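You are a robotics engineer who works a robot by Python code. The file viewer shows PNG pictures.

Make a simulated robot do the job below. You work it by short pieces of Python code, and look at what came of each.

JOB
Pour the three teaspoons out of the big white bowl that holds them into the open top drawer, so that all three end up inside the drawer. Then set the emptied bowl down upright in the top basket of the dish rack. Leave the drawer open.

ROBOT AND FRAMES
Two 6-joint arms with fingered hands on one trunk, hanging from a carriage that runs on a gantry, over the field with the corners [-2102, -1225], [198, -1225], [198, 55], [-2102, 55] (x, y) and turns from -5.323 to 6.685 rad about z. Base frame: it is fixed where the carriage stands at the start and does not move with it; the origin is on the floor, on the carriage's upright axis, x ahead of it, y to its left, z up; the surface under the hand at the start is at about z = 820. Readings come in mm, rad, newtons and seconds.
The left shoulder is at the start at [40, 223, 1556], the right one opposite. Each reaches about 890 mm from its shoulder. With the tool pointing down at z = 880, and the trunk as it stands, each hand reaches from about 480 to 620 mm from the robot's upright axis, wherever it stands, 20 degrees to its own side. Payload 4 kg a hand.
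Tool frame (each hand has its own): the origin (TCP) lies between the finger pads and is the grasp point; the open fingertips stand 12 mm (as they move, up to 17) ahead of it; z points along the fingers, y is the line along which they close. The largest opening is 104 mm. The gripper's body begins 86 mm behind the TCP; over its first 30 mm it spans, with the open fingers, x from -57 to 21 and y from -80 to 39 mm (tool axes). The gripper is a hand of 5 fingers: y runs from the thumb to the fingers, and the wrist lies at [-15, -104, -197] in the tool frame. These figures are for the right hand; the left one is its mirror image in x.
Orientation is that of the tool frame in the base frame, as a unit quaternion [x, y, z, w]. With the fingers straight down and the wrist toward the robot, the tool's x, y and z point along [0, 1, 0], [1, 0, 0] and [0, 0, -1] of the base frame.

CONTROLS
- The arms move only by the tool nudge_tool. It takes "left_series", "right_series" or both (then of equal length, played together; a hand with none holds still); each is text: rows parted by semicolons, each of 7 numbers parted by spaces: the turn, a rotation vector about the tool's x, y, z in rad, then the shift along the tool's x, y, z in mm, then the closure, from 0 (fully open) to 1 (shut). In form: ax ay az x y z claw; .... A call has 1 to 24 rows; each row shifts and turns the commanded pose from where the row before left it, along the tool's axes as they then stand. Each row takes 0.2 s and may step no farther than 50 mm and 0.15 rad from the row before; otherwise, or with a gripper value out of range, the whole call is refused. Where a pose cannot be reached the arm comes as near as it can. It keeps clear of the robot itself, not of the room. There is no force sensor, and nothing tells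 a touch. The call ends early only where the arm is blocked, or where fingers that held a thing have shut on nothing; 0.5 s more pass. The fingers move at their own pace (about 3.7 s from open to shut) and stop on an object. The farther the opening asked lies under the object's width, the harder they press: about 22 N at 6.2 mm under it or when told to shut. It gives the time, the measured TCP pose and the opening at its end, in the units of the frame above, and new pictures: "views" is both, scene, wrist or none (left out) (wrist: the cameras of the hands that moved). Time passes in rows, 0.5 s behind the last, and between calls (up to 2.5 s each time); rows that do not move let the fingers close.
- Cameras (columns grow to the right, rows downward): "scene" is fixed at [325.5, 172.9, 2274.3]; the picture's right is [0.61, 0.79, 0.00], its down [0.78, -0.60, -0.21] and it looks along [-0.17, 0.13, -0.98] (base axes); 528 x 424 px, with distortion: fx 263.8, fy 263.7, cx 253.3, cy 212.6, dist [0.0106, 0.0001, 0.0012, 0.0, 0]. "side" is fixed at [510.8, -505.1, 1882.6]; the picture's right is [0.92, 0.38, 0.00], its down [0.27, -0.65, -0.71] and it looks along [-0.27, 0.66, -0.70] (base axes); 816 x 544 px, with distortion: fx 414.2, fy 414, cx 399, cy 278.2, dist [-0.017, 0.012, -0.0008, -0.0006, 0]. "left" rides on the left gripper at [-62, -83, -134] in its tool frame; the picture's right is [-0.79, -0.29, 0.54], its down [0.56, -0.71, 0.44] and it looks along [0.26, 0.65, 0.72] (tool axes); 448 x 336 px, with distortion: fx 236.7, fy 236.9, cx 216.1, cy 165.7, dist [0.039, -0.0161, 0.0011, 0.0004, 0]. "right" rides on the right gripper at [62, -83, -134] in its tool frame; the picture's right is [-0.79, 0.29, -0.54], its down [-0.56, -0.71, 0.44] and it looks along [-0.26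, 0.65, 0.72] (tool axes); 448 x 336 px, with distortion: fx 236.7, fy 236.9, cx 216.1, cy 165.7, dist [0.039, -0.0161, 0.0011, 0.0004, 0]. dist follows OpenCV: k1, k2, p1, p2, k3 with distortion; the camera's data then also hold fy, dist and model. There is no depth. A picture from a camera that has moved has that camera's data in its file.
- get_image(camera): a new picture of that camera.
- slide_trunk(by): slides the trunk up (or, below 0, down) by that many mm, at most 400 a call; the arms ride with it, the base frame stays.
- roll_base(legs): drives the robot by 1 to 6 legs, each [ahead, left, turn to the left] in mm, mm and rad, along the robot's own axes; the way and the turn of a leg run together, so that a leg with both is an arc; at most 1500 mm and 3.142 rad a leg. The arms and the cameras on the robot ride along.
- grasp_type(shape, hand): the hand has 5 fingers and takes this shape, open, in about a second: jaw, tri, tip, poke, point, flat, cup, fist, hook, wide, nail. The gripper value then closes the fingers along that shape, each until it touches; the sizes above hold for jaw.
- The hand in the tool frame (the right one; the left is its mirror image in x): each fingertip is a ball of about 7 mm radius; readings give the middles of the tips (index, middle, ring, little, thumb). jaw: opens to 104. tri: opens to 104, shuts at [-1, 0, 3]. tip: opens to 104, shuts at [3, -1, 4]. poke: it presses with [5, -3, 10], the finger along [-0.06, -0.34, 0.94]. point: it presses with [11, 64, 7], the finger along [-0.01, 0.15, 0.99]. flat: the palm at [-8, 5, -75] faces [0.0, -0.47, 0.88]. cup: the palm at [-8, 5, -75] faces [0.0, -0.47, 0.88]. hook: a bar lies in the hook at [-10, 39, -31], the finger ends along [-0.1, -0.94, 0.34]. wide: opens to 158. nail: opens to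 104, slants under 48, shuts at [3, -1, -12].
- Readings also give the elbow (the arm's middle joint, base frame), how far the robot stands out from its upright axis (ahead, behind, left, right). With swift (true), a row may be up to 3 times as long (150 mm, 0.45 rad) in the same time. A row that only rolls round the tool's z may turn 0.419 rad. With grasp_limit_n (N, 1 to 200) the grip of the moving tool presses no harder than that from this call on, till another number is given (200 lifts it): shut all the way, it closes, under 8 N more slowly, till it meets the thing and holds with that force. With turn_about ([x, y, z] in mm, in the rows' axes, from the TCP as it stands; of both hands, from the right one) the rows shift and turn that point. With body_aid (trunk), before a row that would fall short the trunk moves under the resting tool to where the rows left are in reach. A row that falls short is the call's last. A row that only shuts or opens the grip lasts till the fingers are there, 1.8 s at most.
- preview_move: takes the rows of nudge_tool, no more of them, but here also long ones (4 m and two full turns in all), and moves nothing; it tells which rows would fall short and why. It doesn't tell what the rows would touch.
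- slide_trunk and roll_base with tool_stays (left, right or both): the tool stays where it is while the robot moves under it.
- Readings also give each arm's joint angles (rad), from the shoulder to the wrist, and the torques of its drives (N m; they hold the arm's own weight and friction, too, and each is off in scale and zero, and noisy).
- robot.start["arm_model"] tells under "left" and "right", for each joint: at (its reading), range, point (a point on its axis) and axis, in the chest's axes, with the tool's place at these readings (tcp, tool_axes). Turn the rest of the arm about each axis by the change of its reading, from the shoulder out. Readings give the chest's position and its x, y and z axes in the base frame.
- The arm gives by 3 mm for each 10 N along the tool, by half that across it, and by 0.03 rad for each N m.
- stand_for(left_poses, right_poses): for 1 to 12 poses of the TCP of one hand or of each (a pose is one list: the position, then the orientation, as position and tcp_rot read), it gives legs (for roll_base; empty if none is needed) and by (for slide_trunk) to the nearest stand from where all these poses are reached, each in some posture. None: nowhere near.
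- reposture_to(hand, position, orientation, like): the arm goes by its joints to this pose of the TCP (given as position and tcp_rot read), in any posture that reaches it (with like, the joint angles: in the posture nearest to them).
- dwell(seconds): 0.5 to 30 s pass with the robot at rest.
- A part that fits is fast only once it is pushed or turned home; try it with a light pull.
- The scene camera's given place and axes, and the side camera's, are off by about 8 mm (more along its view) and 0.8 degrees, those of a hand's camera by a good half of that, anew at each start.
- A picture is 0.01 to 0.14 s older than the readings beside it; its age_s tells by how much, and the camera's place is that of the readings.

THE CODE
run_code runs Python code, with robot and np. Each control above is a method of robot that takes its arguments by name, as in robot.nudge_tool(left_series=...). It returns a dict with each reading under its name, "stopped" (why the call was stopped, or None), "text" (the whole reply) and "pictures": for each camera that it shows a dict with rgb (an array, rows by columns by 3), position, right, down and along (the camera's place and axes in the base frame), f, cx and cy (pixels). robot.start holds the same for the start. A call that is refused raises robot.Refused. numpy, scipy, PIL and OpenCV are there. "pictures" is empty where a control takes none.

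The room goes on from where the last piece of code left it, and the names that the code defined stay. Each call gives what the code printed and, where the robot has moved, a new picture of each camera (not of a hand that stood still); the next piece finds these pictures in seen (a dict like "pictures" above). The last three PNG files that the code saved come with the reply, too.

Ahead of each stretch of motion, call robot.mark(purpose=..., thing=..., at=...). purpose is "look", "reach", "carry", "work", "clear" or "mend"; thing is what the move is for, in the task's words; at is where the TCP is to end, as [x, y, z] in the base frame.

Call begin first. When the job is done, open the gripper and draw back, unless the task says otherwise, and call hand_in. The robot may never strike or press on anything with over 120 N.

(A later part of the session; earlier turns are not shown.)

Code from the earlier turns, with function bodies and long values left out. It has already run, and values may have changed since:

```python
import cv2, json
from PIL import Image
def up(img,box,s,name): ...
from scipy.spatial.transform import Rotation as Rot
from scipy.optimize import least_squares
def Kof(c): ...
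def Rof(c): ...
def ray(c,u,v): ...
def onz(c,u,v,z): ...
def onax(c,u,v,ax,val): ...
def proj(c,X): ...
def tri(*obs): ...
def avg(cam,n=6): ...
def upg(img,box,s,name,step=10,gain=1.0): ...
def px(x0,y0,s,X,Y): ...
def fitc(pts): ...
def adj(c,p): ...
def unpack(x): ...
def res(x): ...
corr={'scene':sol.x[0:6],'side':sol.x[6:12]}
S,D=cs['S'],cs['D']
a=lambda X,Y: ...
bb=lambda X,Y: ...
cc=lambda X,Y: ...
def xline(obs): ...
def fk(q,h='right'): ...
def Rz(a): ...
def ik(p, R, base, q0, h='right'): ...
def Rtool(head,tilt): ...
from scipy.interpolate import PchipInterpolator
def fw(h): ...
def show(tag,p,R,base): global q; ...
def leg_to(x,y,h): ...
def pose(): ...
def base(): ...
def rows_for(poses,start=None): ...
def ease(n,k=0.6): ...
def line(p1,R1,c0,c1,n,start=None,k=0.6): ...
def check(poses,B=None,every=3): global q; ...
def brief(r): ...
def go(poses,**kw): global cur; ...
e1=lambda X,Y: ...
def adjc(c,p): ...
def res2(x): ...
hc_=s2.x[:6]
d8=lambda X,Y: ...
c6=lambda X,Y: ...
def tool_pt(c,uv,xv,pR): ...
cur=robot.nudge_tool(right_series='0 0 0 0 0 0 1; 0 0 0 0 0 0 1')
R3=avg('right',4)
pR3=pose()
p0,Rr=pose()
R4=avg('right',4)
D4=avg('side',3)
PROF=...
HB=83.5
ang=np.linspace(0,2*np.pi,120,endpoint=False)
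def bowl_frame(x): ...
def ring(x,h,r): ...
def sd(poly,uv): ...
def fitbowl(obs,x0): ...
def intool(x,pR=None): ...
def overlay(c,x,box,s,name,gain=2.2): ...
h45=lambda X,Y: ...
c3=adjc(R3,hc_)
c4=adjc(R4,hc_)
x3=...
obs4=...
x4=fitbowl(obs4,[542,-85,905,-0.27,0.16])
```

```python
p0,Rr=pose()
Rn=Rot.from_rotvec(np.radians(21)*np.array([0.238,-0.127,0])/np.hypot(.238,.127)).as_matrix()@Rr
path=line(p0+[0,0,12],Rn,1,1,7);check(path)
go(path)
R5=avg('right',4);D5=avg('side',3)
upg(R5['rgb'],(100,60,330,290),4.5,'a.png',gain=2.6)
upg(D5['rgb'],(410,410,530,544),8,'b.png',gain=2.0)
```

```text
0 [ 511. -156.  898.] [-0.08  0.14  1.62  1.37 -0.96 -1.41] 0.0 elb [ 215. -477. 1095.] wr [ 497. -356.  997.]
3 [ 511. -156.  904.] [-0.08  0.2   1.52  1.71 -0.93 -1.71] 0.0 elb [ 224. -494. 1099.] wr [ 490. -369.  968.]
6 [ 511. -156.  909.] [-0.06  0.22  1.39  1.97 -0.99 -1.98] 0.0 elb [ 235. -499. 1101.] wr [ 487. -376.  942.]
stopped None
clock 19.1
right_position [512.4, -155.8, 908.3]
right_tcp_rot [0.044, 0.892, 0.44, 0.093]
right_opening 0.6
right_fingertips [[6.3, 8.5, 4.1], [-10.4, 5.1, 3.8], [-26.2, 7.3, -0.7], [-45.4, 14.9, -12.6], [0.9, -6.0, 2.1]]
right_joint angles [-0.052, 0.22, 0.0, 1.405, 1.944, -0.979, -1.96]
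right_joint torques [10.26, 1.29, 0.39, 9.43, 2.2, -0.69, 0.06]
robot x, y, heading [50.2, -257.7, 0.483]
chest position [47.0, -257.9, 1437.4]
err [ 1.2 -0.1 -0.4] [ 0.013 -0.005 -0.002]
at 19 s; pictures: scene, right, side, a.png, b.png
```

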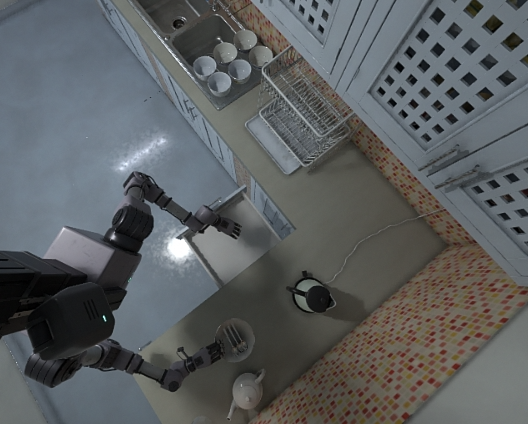

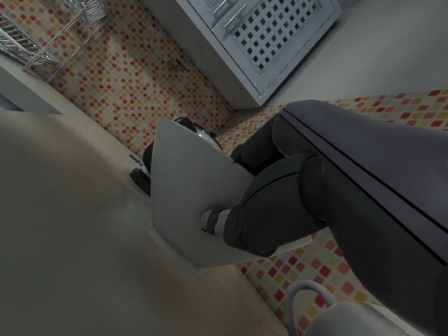

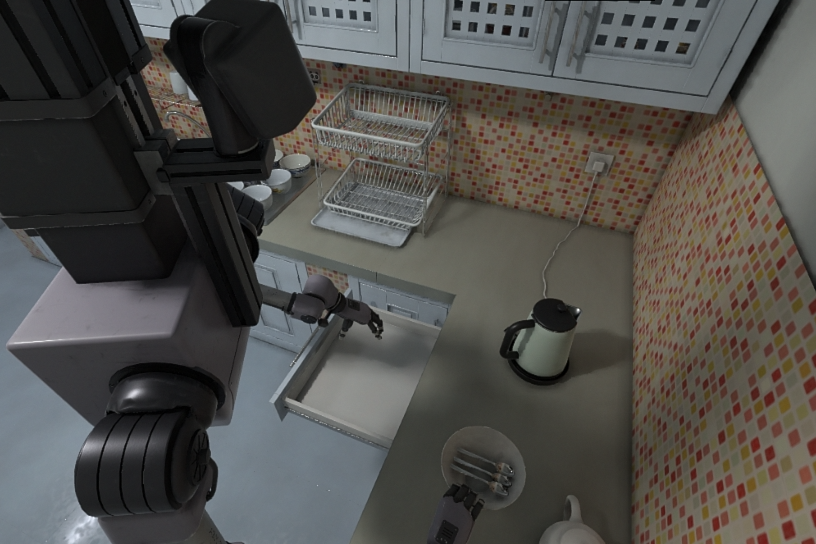

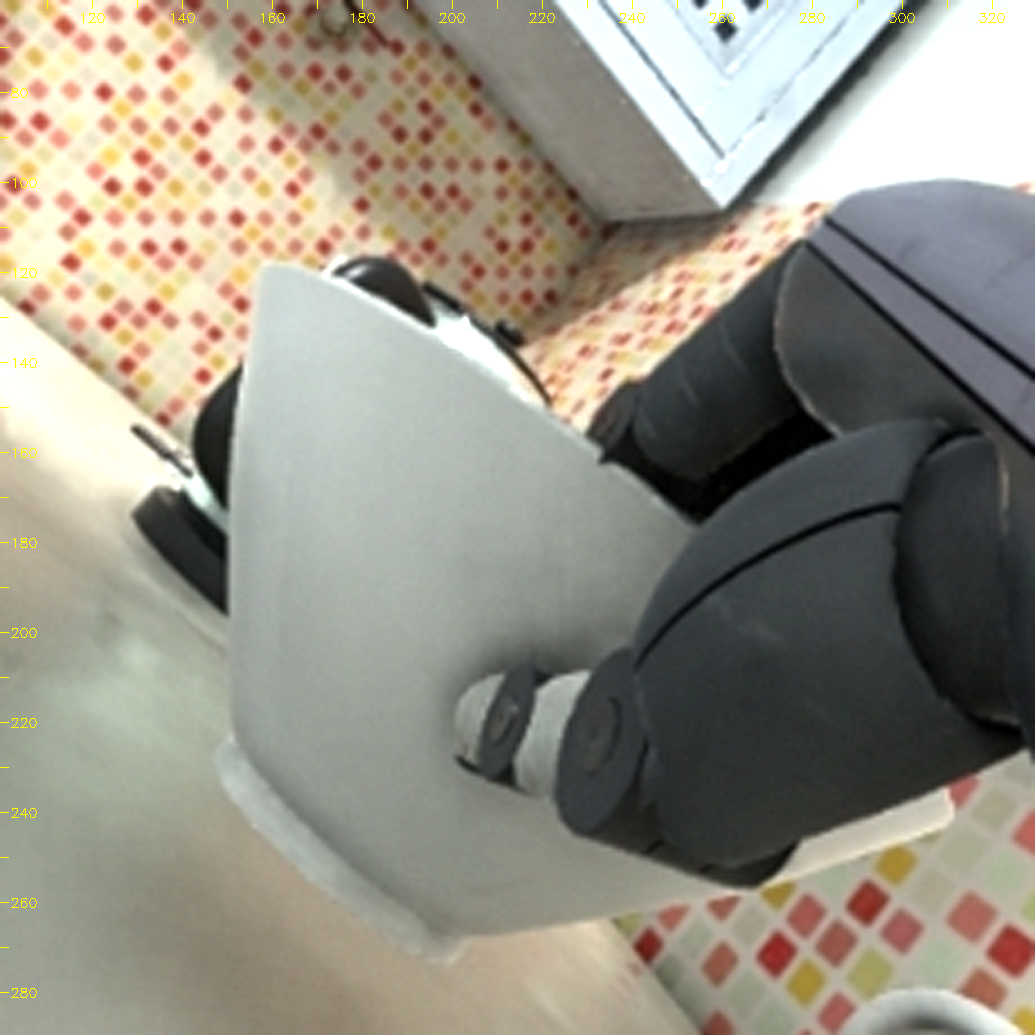

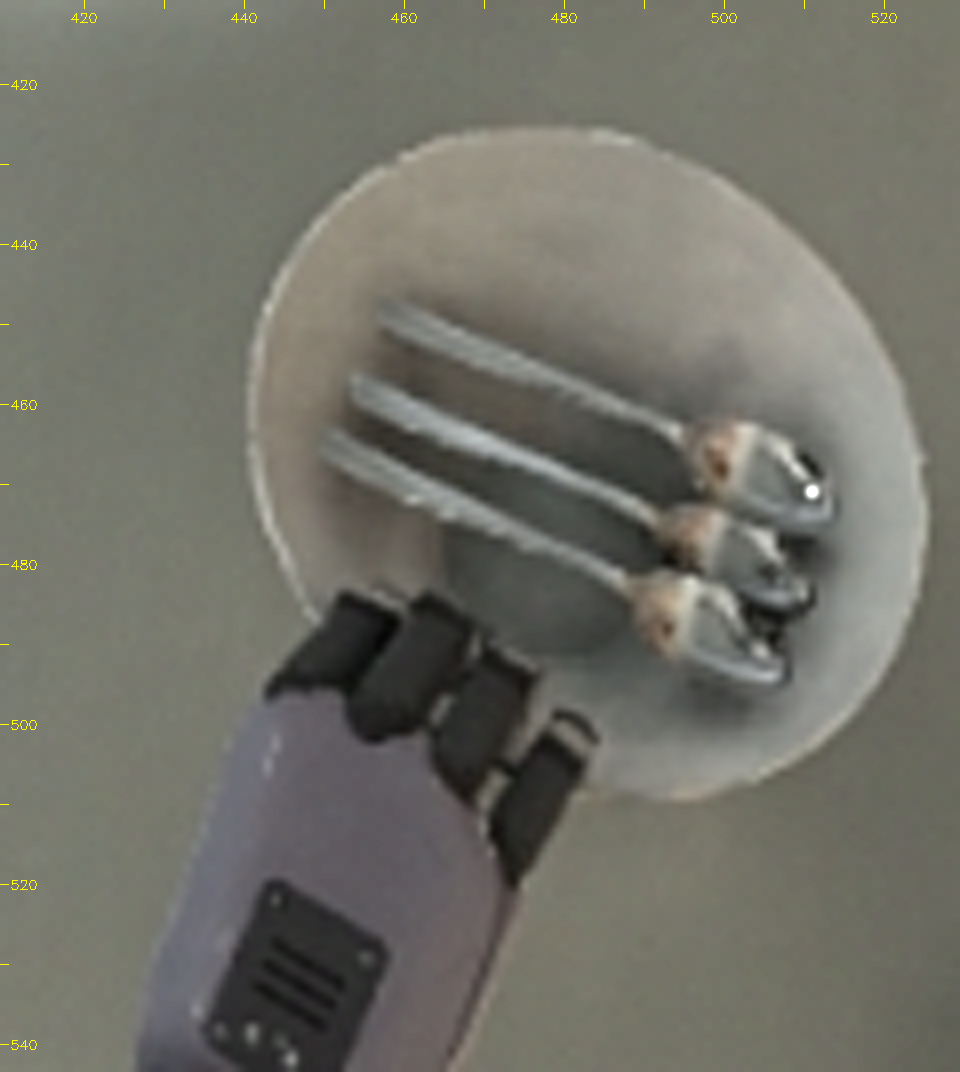

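```python
c5=adjc(R5,hc_);d81=lambda X,Y:px(410,410,8,X,Y)
obs5=[(c5,'body',[h45(*p) for p in [(258,285),(241,380),(229,500),(227,610),(232,720),(480,937),(600,919),(680,895),(850,858),(940,830)]],1),
 (c5,'rim',[h45(*p) for p in [(300,268),(380,298),(550,412),(690,518)]],1),(c5,'foot',[h45(*p) for p in [(215,768),(270,843),(360,915),(440,960)]],1),
 (D,'rim',[d81(*p) for p in [(246,420),(275,275),(400,157),(550,126),(700,166),(850,300),(930,520),(880,690),(700,799),(290,590)]],.7)]
x5=fitbowl(obs5,[542,-85,930,-0.05,0.04]);pR5=pose();print(intool(x5))
overlay(c5,x5,(100,60,330,290),4,'a.png')
# where the pinch sits on the bowl
for x,pRx in ((x3,pR3),(x5,pR5)):
    c,M=bowl_frame(x);l=M.T@(pRx[0]-c);print('tcp in bowl',np.hypot(*l[:2]).round(1),l[2].round(1))
print(pR5[1])
```

```text
rim centre [540.2 -88.5 936.7] axis [0.003 0.063 0.998] tilt 3.6 foot low 851.1 rms 1.07
(array([-20.021,  63.444,  41.03 ]), array([-0.12 ,  0.83 , -0.545]))
tcp in bowl 68.8 -31.0
tcp in bowl 71.0 -32.7
[[-0.979 -0.003  0.205]
 [ 0.16   0.609  0.777]
 [-0.127  0.793 -0.595]]
at 19 s; pictures: a.png
```

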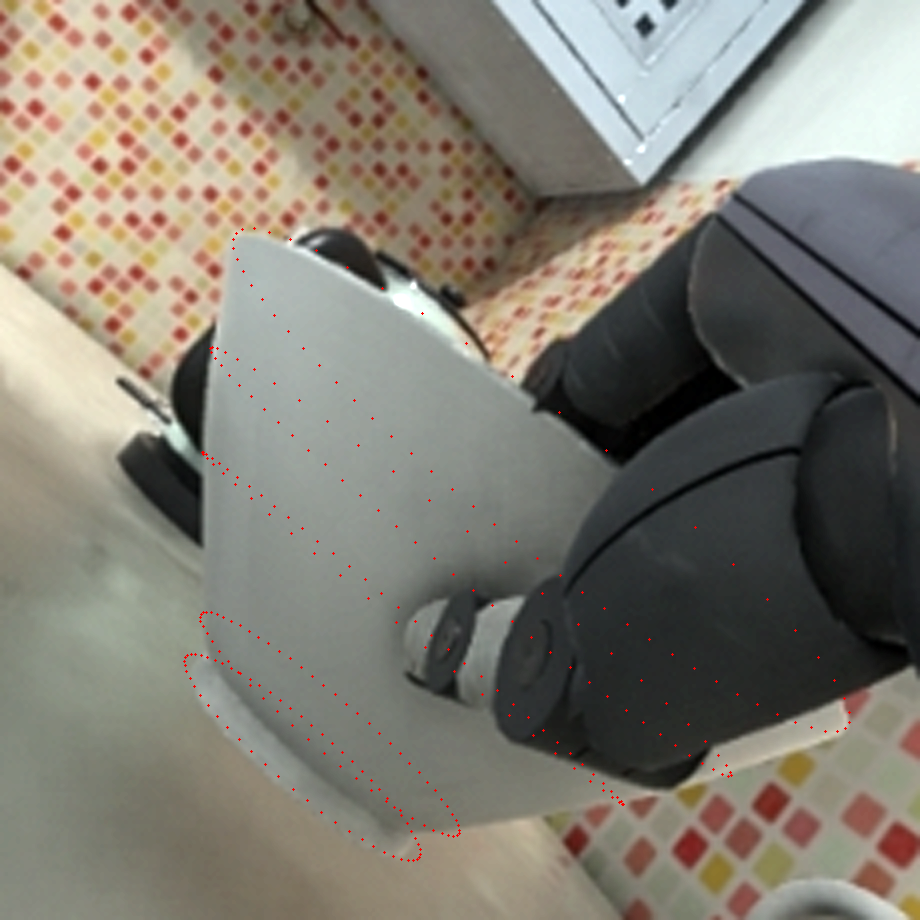

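```python
cb,nb=intool(x5,pR5)
fb=cb-nb*(cb@nb);fb/=np.linalg.norm(fb)
Ft=np.array([fb,np.cross(nb,fb),nb]).T   # bowl axes in tool
lipt=cb+94.5*fb
def Rbowl(psi,th): return Rz(np.radians(psi))@Rot.from_euler('y',th,degrees=True).as_matrix()@Ft.T
def ride(B):
    p,R=pose();b=base();M=Rz(B[2]-b[2]);return M@(p-np.r_[b[:2],0])+np.r_[B[:2],0],M@R
for Pp,psi1 in [((-340,-50,42),70),((-330,-90,50),75),((-350,0,35),60)]:
    B=np.array([Pp[0],Pp[1],np.radians(Pp[2]),1437.4]);p,R=ride(B);f=R@fb;psi0=np.degrees(np.arctan2(f[1],f[0]))
    print(Pp,'tcp',p.round(),'psi',psi0.round(),'lip',(p+R@lipt).round(),'left',(Rz(B[2])@[304,432,0]+np.r_[B[:2],0]).round())
    q=np.array(cur['right_joint angles'])
    for th,L in [(25,(140,280,820)),(45,(135,235,745)),(65,(130,205,705)),(90,(120,175,690)),(110,(112,150,688)),(125,(105,130,695))]:
        R=Rbowl(psi0+(psi1-psi0)*min(1,th/65),th);p=np.array(L)-R@lipt;show('%d %s'%(th,p.round()),p,R,B)
```

```text
(-340, -50, 42) tcp [ 83. 163. 908.] psi 81.0 lip [107. 328. 931.] left [-403.  474.    0.]
25 [103. 120. 860.] [-0.11  0.22  1.54  1.43 -0.87 -1.45] 0.0 elb [-116. -247. 1100.] wr [123. -73. 971.]
45 [ 95. 101. 839.] [-0.1   0.1   1.62  0.85 -1.01 -1.  ] 0.0 elb [-141. -216. 1094.] wr [ 117.  -47. 1006.]
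65 [ 96. 111. 841.] [ 0.06 -0.05  1.53  0.41 -1.28 -0.72] 0.0 elb [-135. -143. 1096.] wr [ 131.   24. 1044.]
90 [109. 144. 855.] [ 0.42 -0.16  1.07  0.1  -1.53 -0.54] 0.0 elb [ -75.  -38. 1139.] wr [ 176.  144. 1069.]
110 [121. 174. 855.] [ 0.88 -0.2   0.18  0.01 -1.36 -0.39] 25.2 elb [   1.   48. 1246.] wr [ 195.  221. 1064.]
125 [128. 194. 849.] [ 0.89 -0.23  0.17 -0.06 -1.49 -0.29] 84.4 elb [  -5.   56. 1250.] wr [ 183.  238. 1072.]
(-330, -90, 50) tcp [ 59. 180. 908.] psi 89.0 lip [ 60. 347. 931.] left [-466.  421.    0.]
25 [122. 117. 860.] [-0.08  0.32  1.48  1.56 -0.86 -1.5 ] 0.0 elb [ -50. -270. 1109.] wr [165. -73. 971.]
45 [109.  97. 839.] [-0.1   0.19  1.61  0.94 -0.97 -0.98] 0.0 elb [ -87. -248. 1098.] wr [ 146.  -47. 1006.]
65 [104. 109. 841.] [ 0.04  0.03  1.55  0.48 -1.26 -0.67] 0.0 elb [ -96. -175. 1095.] wr [ 147.   25. 1044.]
90 [112. 143. 855.] [ 0.4  -0.09  1.1   0.16 -1.54 -0.52] 0.0 elb [ -54.  -58. 1134.] wr [ 178.  149. 1069.]
110 [119. 175. 855.] [ 0.88 -0.14  0.19  0.05 -1.37 -0.4 ] 21.5 elb [  10.   44. 1243.] wr [ 191.  232. 1062.]
125 [123. 196. 849.] [ 0.89 -0.18  0.18 -0.03 -1.5  -0.3 ] 80.1 elb [   2.   52. 1248.] wr [ 175.  248. 1070.]
(-350, 0, 35) tcp [ 95. 160. 908.] psi 74.0 lip [140. 321. 931.] left [-349.  528.    0.]
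25 [ 81. 127. 860.] [-0.17  0.14  1.62  1.34 -0.84 -1.43] 0.0 elb [-184. -216. 1097.] wr [ 73. -67. 971.]
45 [ 74. 109. 839.] [-0.15  0.02  1.68  0.76 -0.99 -0.97] 0.0 elb [-204. -178. 1093.] wr [  73.  -40. 1006.]
65 [ 80. 119. 841.] [ 0.01 -0.12  1.58  0.33 -1.26 -0.67] 0.0 elb [-184. -107. 1096.] wr [ 100.   27. 1044.]
90 [104. 147. 855.] [ 0.38 -0.19  1.11  0.07 -1.52 -0.48] 0.0 elb [-100.  -18. 1135.] wr [ 169.  135. 1069.]
110 [125. 172. 855.] [ 0.88 -0.2   0.19  0.03 -1.36 -0.34] 22.0 elb [  -2.   57. 1245.] wr [ 210.  207. 1062.]
125 [139. 189. 849.] [ 0.89 -0.23  0.18 -0.03 -1.49 -0.25] 82.8 elb [  -5.   64. 1250.] wr [ 205.  220. 1071.]
at 19 s; pictures: none, as the robot has not moved
```

```python
for Pp,psi1 in [((-295,-15,47),72)]:
    B=np.array([Pp[0],Pp[1],np.radians(Pp[2]),1437.4]);p,R=ride(B);f=R@fb;psi0=np.degrees(np.arctan2(f[1],f[0]))
    print(Pp,'tcp',p.round(),'psi',psi0.round(),'lip',(p+R@lipt).round(),'left',(Rz(B[2])@[304,432,0]+np.r_[B[:2],0]).round())
    q=np.array(cur['right_joint angles'])
    for th,L in [(25,(130,345,820)),(45,(135,280,745)),(65,(132,225,705)),(90,(122,175,690)),(110,(110,135,688)),(125,(100,105,695))]:
        R=Rbowl(psi0+(psi1-psi0)*min(1,th/65),th);p=np.array(L)-R@lipt;show('%d %s'%(th,p.round()),p,R,B)
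b0=base()
for s in np.linspace(0,1,6):
    lg=np.array(leg_to(*B[:3]))*s;t=lg[2];d=Rz(b0[2]+t/2)@np.r_[lg[:2],0]*(np.sinc(t/2/np.pi))
    Bs=np.r_[b0[:2]+d[:2],b0[2]+t,b0[3]];p,R=ride(Bs);print((p+R@cb).round(),(Rz(Bs[2])@[245,376,0]+np.r_[Bs[:2],0]).round())
```

```text
(-295, -15, 47) tcp [107. 234. 908.] psi 86.0 lip [117. 401. 931.] left [-404.  502.    0.]
25 [104. 183. 860.] [-0.19  0.19  1.63  1.39 -0.84 -1.44] 0.0 elb [ -82. -207. 1100.] wr [137.  -8. 971.]
45 [102. 144. 839.] [-0.22  0.1   1.73  0.84 -0.97 -0.97] 0.0 elb [-109. -195. 1097.] wr [ 132.   -2. 1006.]
65 [101. 130. 841.] [-0.12 -0.01  1.72  0.44 -1.27 -0.67] 0.0 elb [-114. -144. 1092.] wr [ 140.   45. 1044.]
90 [112. 144. 855.] [ 0.18 -0.11  1.42  0.13 -1.63 -0.52] 0.0 elb [ -71.  -46. 1106.] wr [ 179.  146. 1069.]
110 [118. 160. 855.] [ 0.48 -0.15  0.88 -0.   -1.71 -0.41] 0.0 elb [ -18.   31. 1149.] wr [ 207.  230. 1048.]
125 [121. 170. 849.] [ 0.81 -0.16  0.18 -0.03 -1.54 -0.31] 20.6 elb [  36.   96. 1226.] wr [ 213.  269. 1028.]
[540. -89. 937.] [ 93. 189.   0.]
[465.   2. 937.] [  0. 249.   0.]
[385.  87. 937.] [-96. 302.   0.]
[299. 166. 937.] [-196.  348.    0.]
[207. 240. 937.] [-298.  388.    0.]
[111. 307. 937.] [-403.  421.    0.]
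at 19 s; pictures: none, as the robot has not moved
```

```python
robot.mark(purpose='carry',thing='big white bowl with the teaspoons',at=[107,234,908])
cur=robot.roll_base(legs=[leg_to(*B[:3])]);brief(cur)
R6=avg('right',4);D6=avg('side',3);S6=avg('scene',3)
upg(R6['rgb'],(100,60,330,290),4.5,'a.png',gain=2.2)
upg(D6['rgb'],(260,260,480,470),5,'b.png',gain=1.4)
```

```text
stopped None
clock 22.1
right_position [106.1, 237.6, 908.4]
right_tcp_rot [-0.104, 0.884, 0.455, 0.017]
right_opening 0.7
right_fingertips [[6.3, 8.5, 4.1], [-10.4, 5.1, 3.8], [-26.3, 6.2, 1.1], [-45.4, 14.9, -12.6], [0.5, -6.6, 2.3]]
right_joint angles [-0.049, 0.222, 0.0, 1.389, 1.969, -0.99, -1.977]
right_joint torques [9.88, 0.69, 0.24, 9.45, 2.21, -0.61, 0.07]
robot x, y, heading [-297.4, -14.7, 0.816]
chest position [-298.0, -13.0, 1437.2]
at 22 s; pictures: scene, right, left, side, a.png, b.png
```

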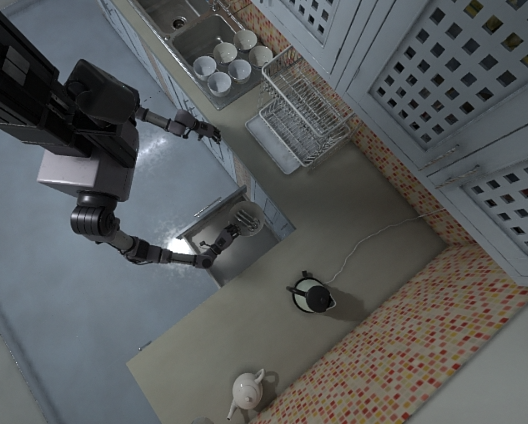

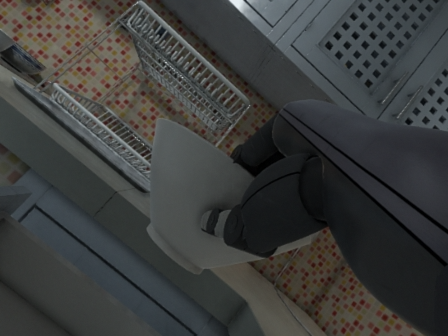

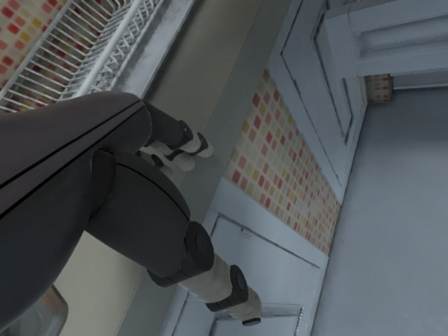

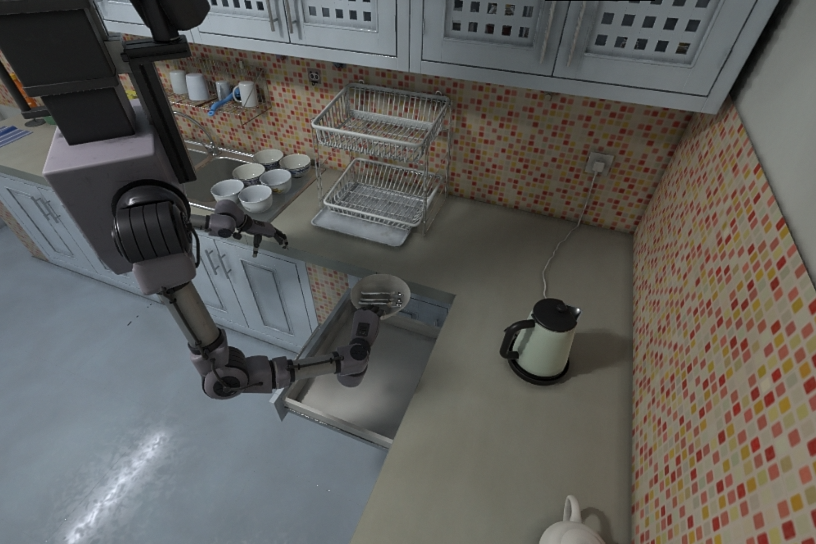

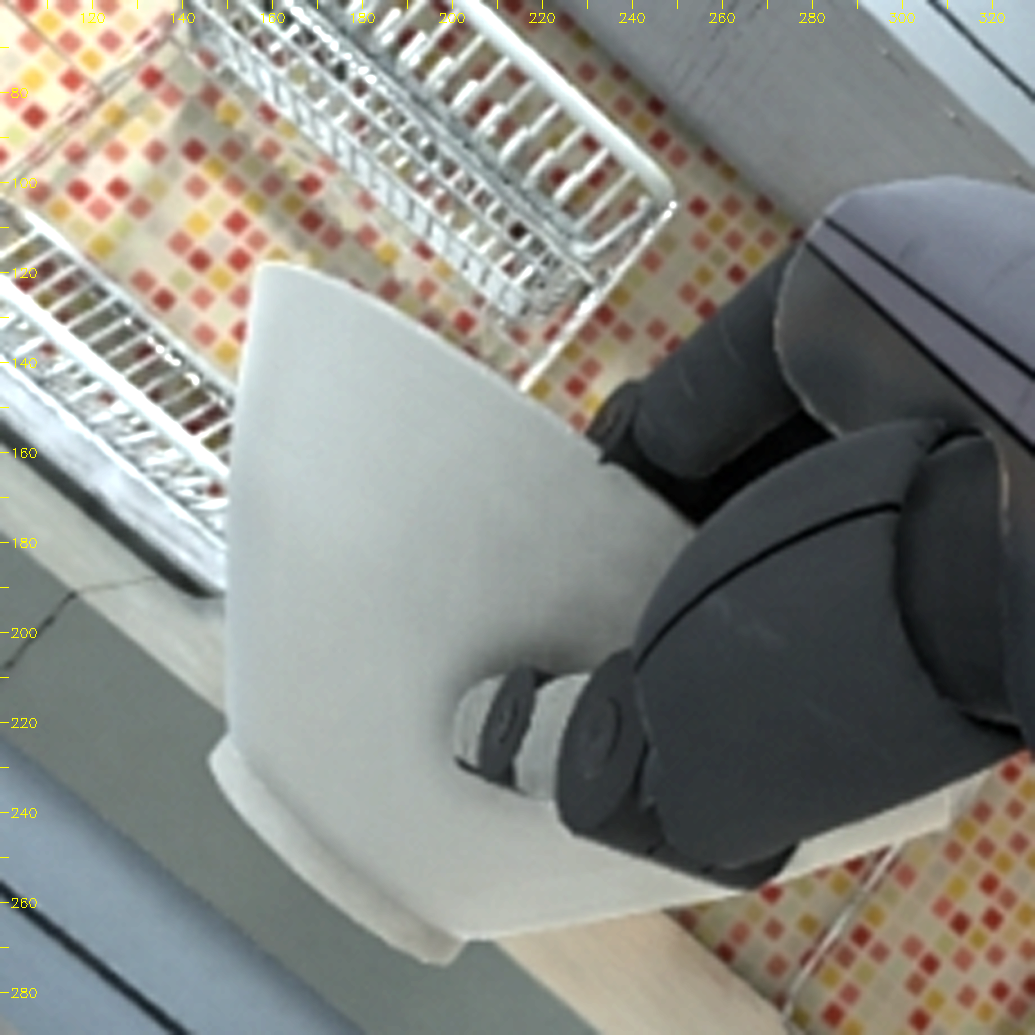

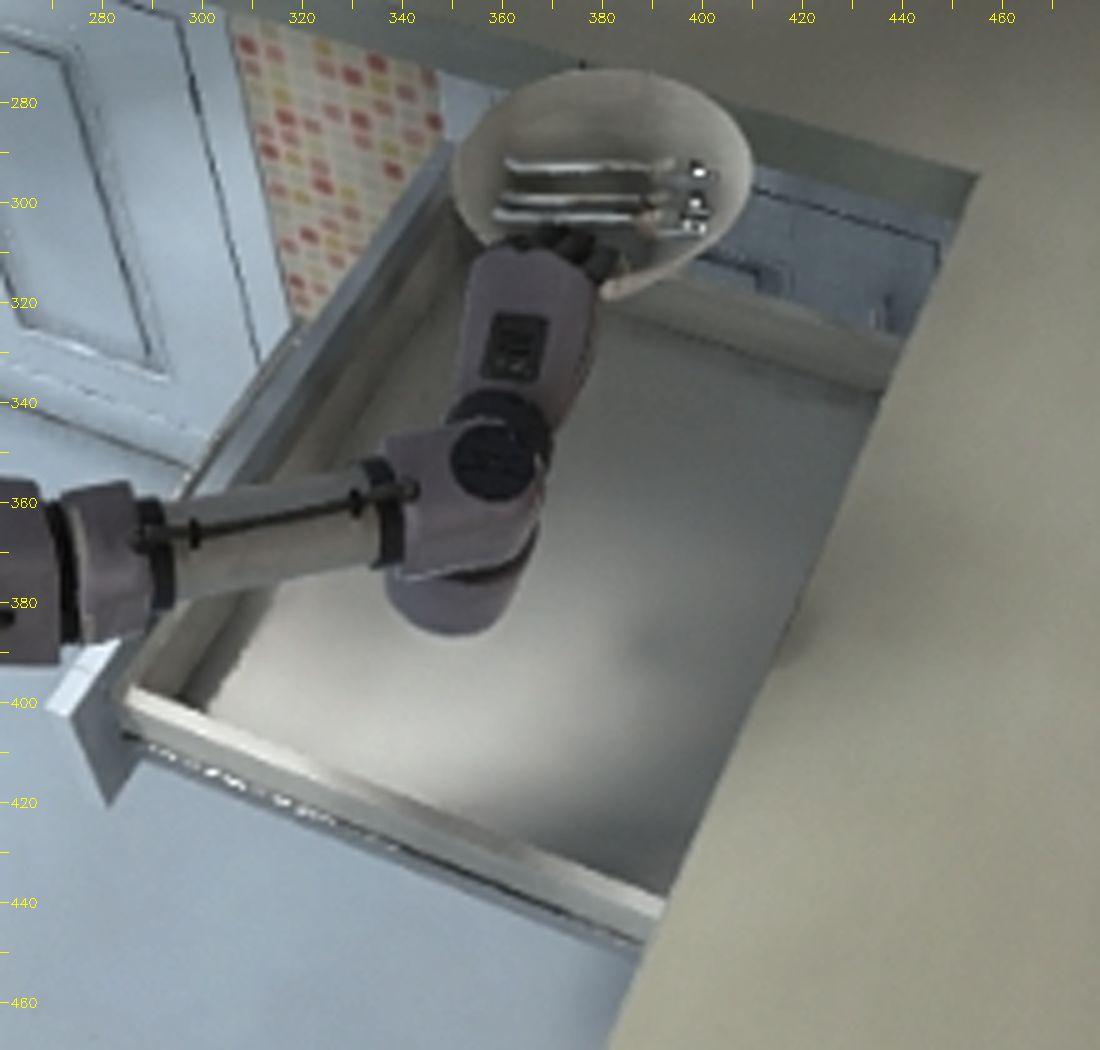

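```python
pR6=pose();p,R=pR6;f=R@fb;psi0=np.degrees(np.arctan2(f[1],f[0]));th0=-np.degrees(np.arcsin(f[2]));print(psi0,th0,p+R@lipt)
TH=[th0,15,30,45,65,90,110,122]
Lf=PchipInterpolator(TH,[p+R@lipt,(124,352,862),(132,295,785),(135,255,735),(132,215,703),(122,175,690),(110,135,688),(100,105,693)])
Rerr=Rot.from_matrix(Rbowl(psi0,th0).T@R).as_rotvec()
def pourpose(th):
    s=min(1,(th-th0)/61);R=Rbowl(psi0+(72-psi0)*s,th)@Rot.from_rotvec(Rerr*(1-s)).as_matrix();return Lf(th)-R@lipt,R,1
path=[pourpose(th0+(90-th0)*s) for s in ease(24,0.7)]
check(path,every=4)
pv=robot.preview_move(right_series=rows_for(path))['text'];print(pv)
if 'every row' in pv:
    robot.mark(purpose='work',thing='pour the three teaspoons into the open top drawer',at=[float(v) for v in path[-1][0]])
    go(path)
    R7=avg('right',4);D7=avg('side',3);S7=avg('scene',3)
    upg(R7['rgb'],(0,0,448,336),2.5,'a.png',step=20,gain=1.8)
    upg(D7['rgb'],(260,260,480,470),5,'b.png',gain=1.4)
    upg(S7['rgb'],(160,160,320,310),7,'c.png',gain=1.4)
```

```text
86.19529613589856 2.6862976876519613 [116.636 404.117 933.292]
0 [106. 231. 904.] [-0.06  0.22  1.4   1.94 -0.97 -1.95] 0.0 elb [ -46. -183. 1100.] wr [153.  16. 943.]
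4 [105. 185. 873.] [-0.17  0.26  1.53  1.75 -0.87 -1.75] 0.0 elb [ -62. -217. 1104.] wr [144. -21. 951.]
8 [104. 134. 837.] [-0.26  0.24  1.66  1.31 -0.83 -1.34] 0.0 elb [ -87. -234. 1106.] wr [134. -44. 969.]
12 [101. 117. 831.] [-0.23  0.12  1.74  0.75 -1.02 -0.88] 0.0 elb [-112. -201. 1098.] wr [ 132.  -12. 1012.]
16 [104. 123. 843.] [-0.08 -0.01  1.69  0.39 -1.35 -0.63] 0.0 elb [-108. -133. 1092.] wr [ 147.   54. 1052.]
20 [110. 138. 853.] [ 0.1  -0.09  1.52  0.2  -1.57 -0.55] 0.0 elb [ -84.  -70. 1099.] wr [ 170.  119. 1068.]
23 [112. 144. 855.] [ 0.18 -0.11  1.41  0.13 -1.63 -0.52] 0.0 elb [ -72.  -45. 1107.] wr [ 179.  146. 1069.]
every row is in reach
right fingertips at the last pose, as now bent (base frame): [[105.0, 150.0, 849.0], [120.0, 144.0, 848.0], [137.0, 143.0, 846.0], [160.0, 153.0, 848.0], [111.0, 137.0, 857.0]]
stopped None
clock 28.1
right_position [112.5, 143.1, 855.6]
right_tcp_rot [0.059, 0.955, -0.257, -0.136]
right_opening 0.6
right_fingertips [[6.3, 8.5, 4.1], [-10.4, 5.1, 3.8], [-26.3, 6.2, 1.1], [-45.8, 12.1, -13.4], [0.5, -6.6, 2.3]]
right_joint angles [0.176, -0.103, 0.0, 1.426, 0.147, -1.637, -0.524]
right_joint torques [13.24, -2.27, 0.42, 8.43, -0.85, -0.07, 0.11]
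robot x, y, heading [-297.7, -14.6, 0.816]
chest position [-298.3, -12.8, 1437.2]
err [ 0.6 -0.8  0.1] [-0.005  0.001 -0.003]
at 28 s; pictures: scene, right, side, a.png, b.png, c.png
```

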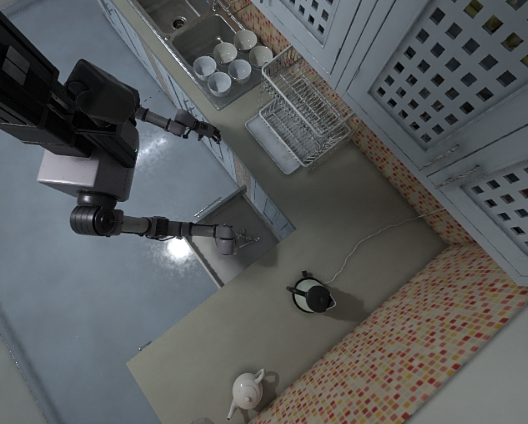

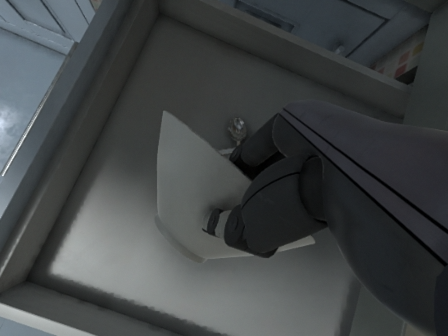

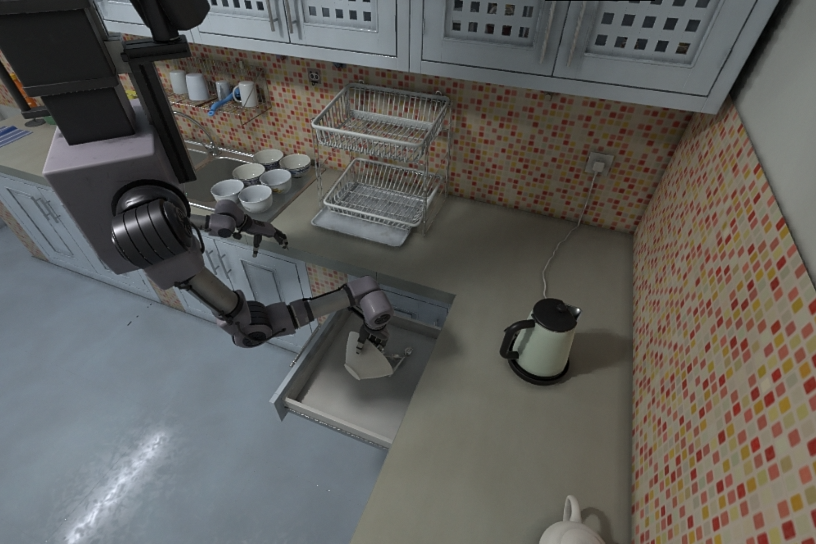

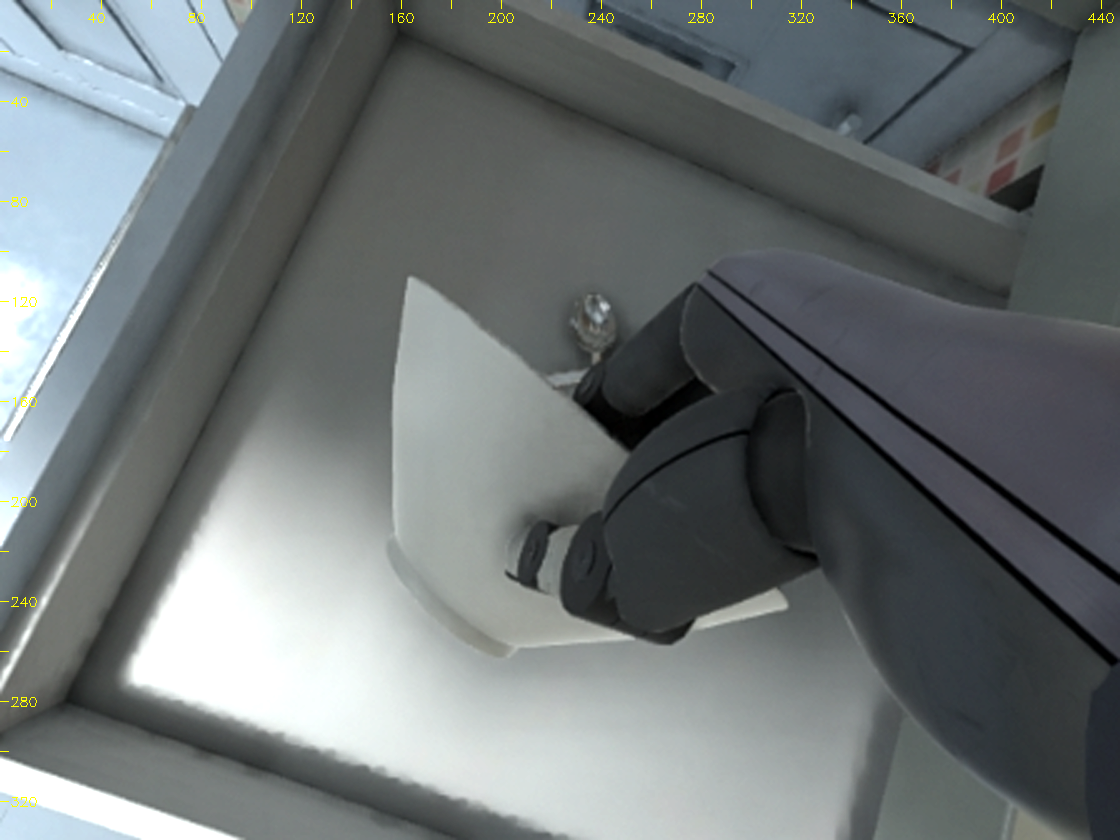

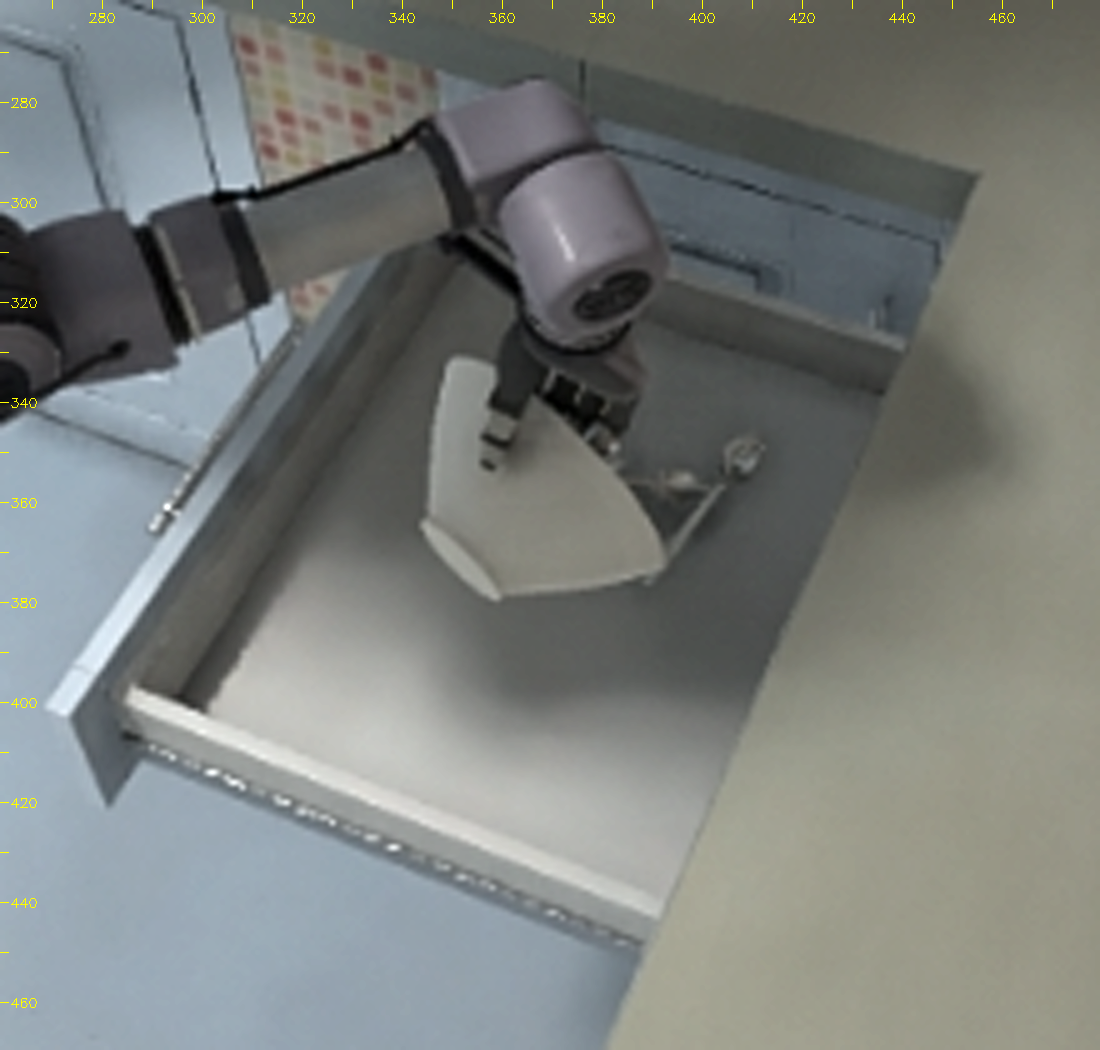

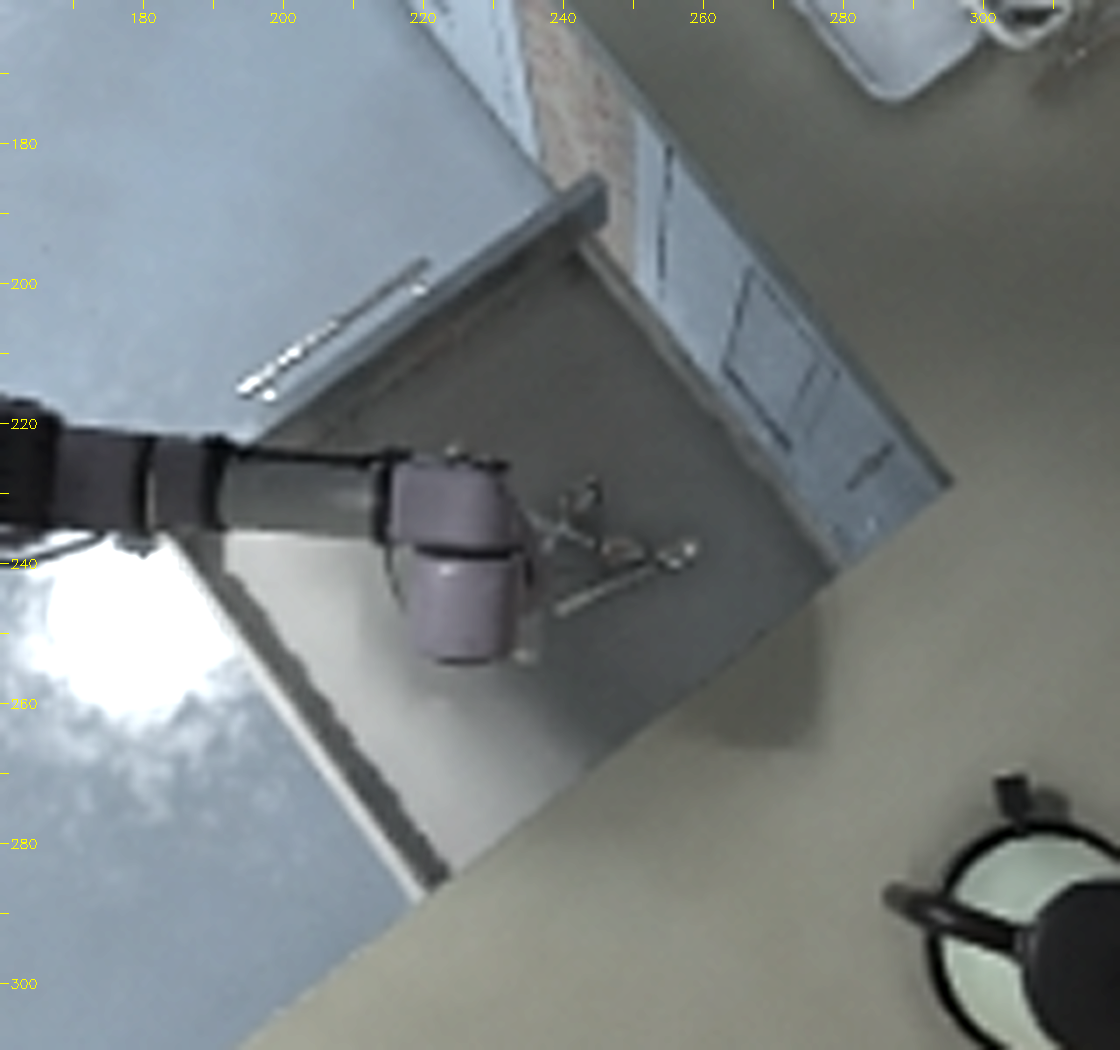

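```python
c6_=adjc(R6,hc_)
upg(R6['rgb'],(110,0,270,150),7,'a.png',gain=1.8)
upg(S7['rgb'],(220,215,270,265),18,'b.png',gain=2.0)
for n,X in [('rackFR',[61,763,1217]),('FL',[-355,760,1222]),('cabsplit',[6,800,1437]),('door1',[-35,797,1478]),('wire near',[0,860,1141]),('wire far',[0,948,1143]),('front low',[0,765,1143]),('back low',[0,1045,1142])]:
    print(n,((proj(c6_,X)[0]-[110,0]+.5)*7).round())
```

```text
rackFR [953. 695.]
FL [216.  -5.]
cabsplit [1141.  303.]
door1 [1134.  177.]
wire near [709. 788.]
wire far [692. 829.]
front low [739. 725.]
back low [673. 870.]
at 28 s; pictures: a.png, b.png
```

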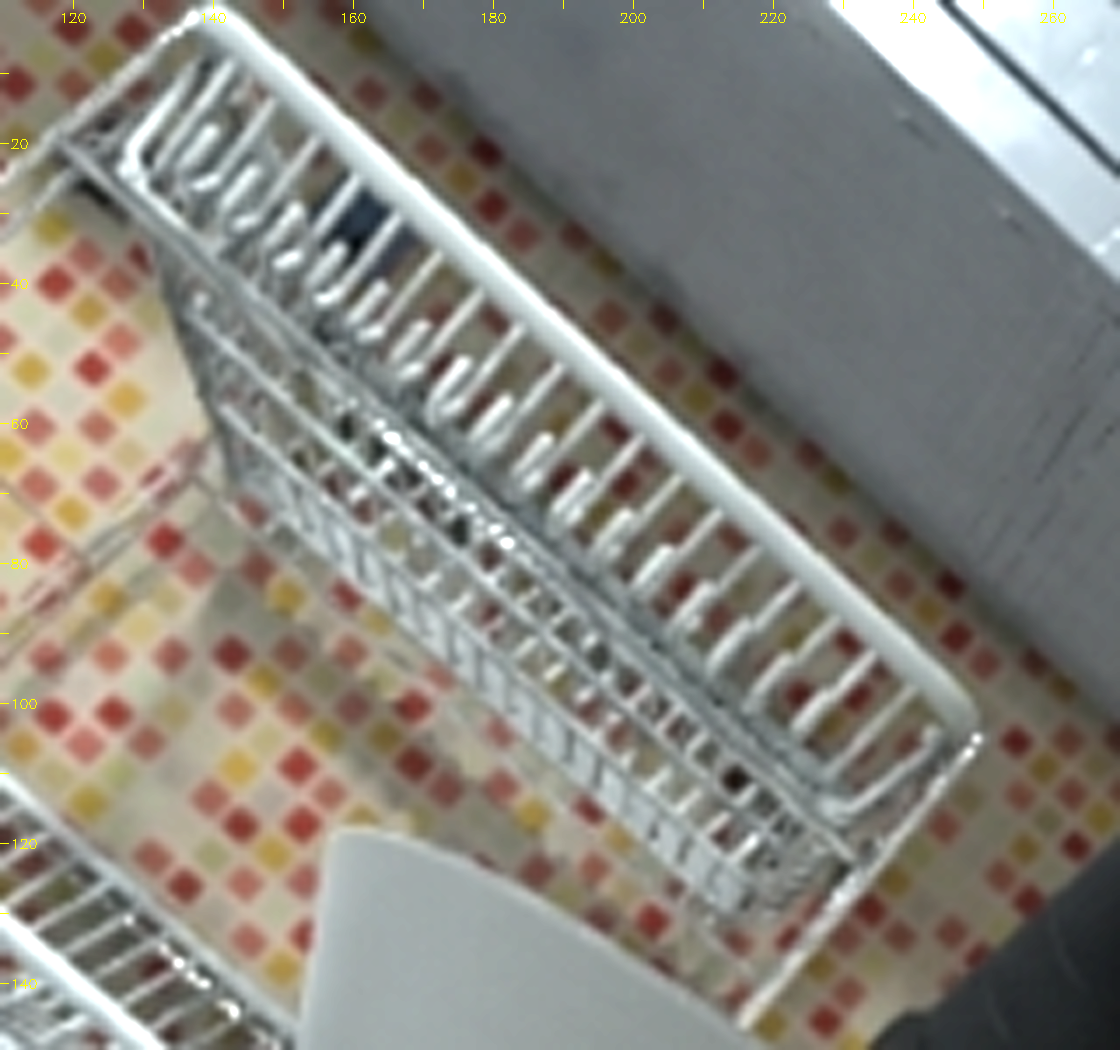

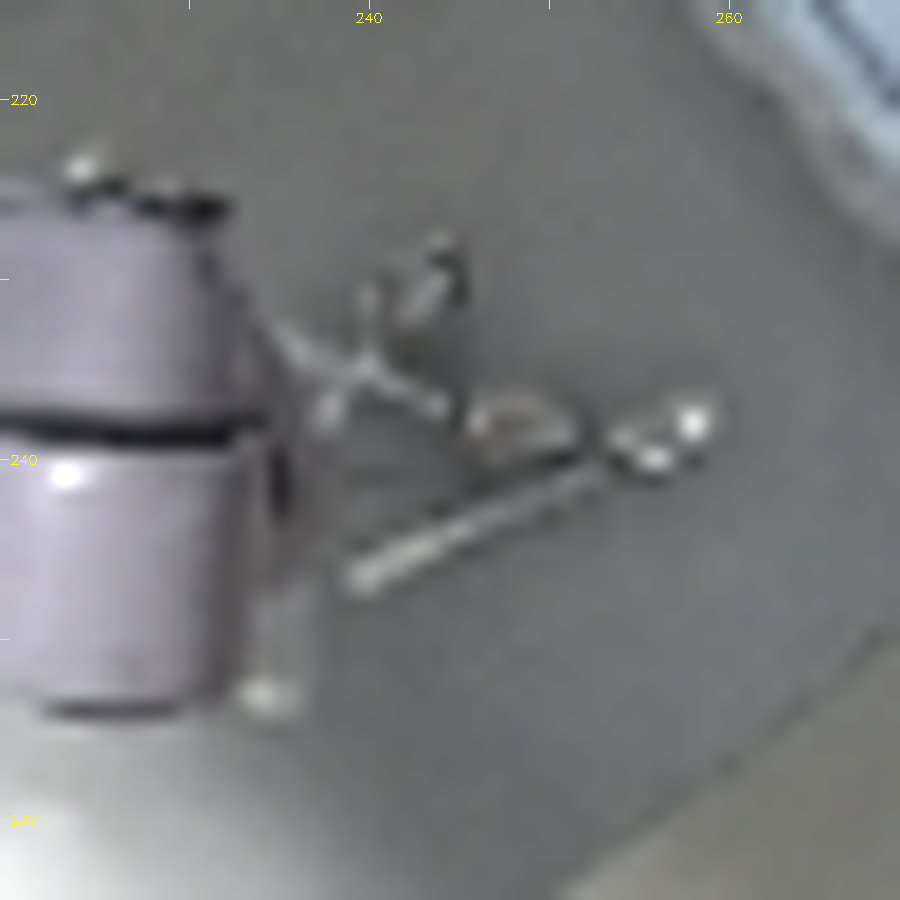

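```python
g=lambda X,Y:px(110,0,7,X,Y)
print('front rim',xline([(D,a(230,515)),(D,a(800,622)),(S,bb(200,425)),(S,bb(560,840)),(c6_,g(400,187)),(c6_,g(800,555))]))
print('wire near',xline([(D,a(480,608)),(D,a(640,640)),(S,bb(280,365)),(S,bb(625,750)),(c6_,g(250,373)),(c6_,g(480,580))]))
print('wire far',xline([(D,a(600,527)),(D,a(890,575)),(S,bb(480,360)),(S,bb(800,715)),(c6_,g(260,440)),(c6_,g(540,685))]))
print('back low',xline([(D,a(400,395)),(D,a(950,485)),(c6_,g(330,572)),(c6_,g(600,805))]))
print('cab edge',xline([(D,px(300,0,6,655,432)),(S,px(230,30,7,733,418)),(c6_,g(830,0)),(c6_,g(1118,283))]))
print('cab back',onax(c6_,*g(540,170),1,1108))
for Kx,Kh in [(-380,88)]:
    K=np.array([Kx,53,np.radians(Kh),1437.2]);b=base()
    q=np.array([.4,0,0,2.2,0,-1.2,0])
    psiK=78
    for pK,th in [((-165,560,1310),0),((-165,620,1310),0),((-165,760,1305),0),((-165,865,1270),10),((-165,870,1200),25)]: show('rack',pK,Rbowl(psiK,th),K)
    for yk in (560,620):
        M=Rz(b[2]-K[2]);pc=M@(np.array([-165,yk,1310])-np.r_[K[:2],0])+np.r_[b[:2],0];psic=psiK+np.degrees(b[2]-K[2]);print(pc,psic,pc+Rbowl(psic,0)@lipt)
```

```text
front rim (array([ 759.601, 1215.292]), array([ 0.3,  0.2,  0.9, -1.4, -0.4,  0.1]))
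wire near (array([ 859.776, 1141.431]), array([-0.1, -0.7,  0.3,  0.3,  0.2,  0.2]))
wire far (array([ 946.667, 1144.764]), array([-1.3,  0.8,  1.1, -0.7, -1. ,  1.2]))
back low (array([1046.899, 1140.944]), array([-1.3,  1.3, -1.6,  1.6]))
cab edge (array([ 799.928, 1437.259]), array([ 0. , -0. ,  0.8, -0.8]))
cab back [-358.837 1108.    1438.699]
rack [ 0.11 -0.4   2.5   0.07 -1.   -0.55] 10.3 elb [-288.  153. 1125.] wr [-135.  340. 1331.]
rack [ 0.23 -0.39  2.3  -0.   -0.9  -0.5 ] 0.0 elb [-282.  191. 1134.] wr [-148.  398. 1333.]
rack [ 0.52 -0.22  1.75 -0.06 -0.64 -0.27] 0.0 elb [-225.  281. 1161.] wr [-148.  538. 1328.]
rack [ 0.82 -0.15  1.19 -0.11 -0.54 -0.08] 0.0 elb [-198.  356. 1226.] wr [-146.  650. 1329.]
rack [ 0.89 -0.13  0.98 -0.08 -0.67 -0.02] 0.0 elb [-190.  371. 1246.] wr [-142.  677. 1311.]
[ 198.22   224.852 1310.   ] 36.753356082675175 [ 330.821  323.883 1342.689]
[ 237.778  269.965 1310.   ] 36.753356082675175 [ 370.379  368.995 1342.689]
at 28 s; pictures: none, as the robot has not moved
```

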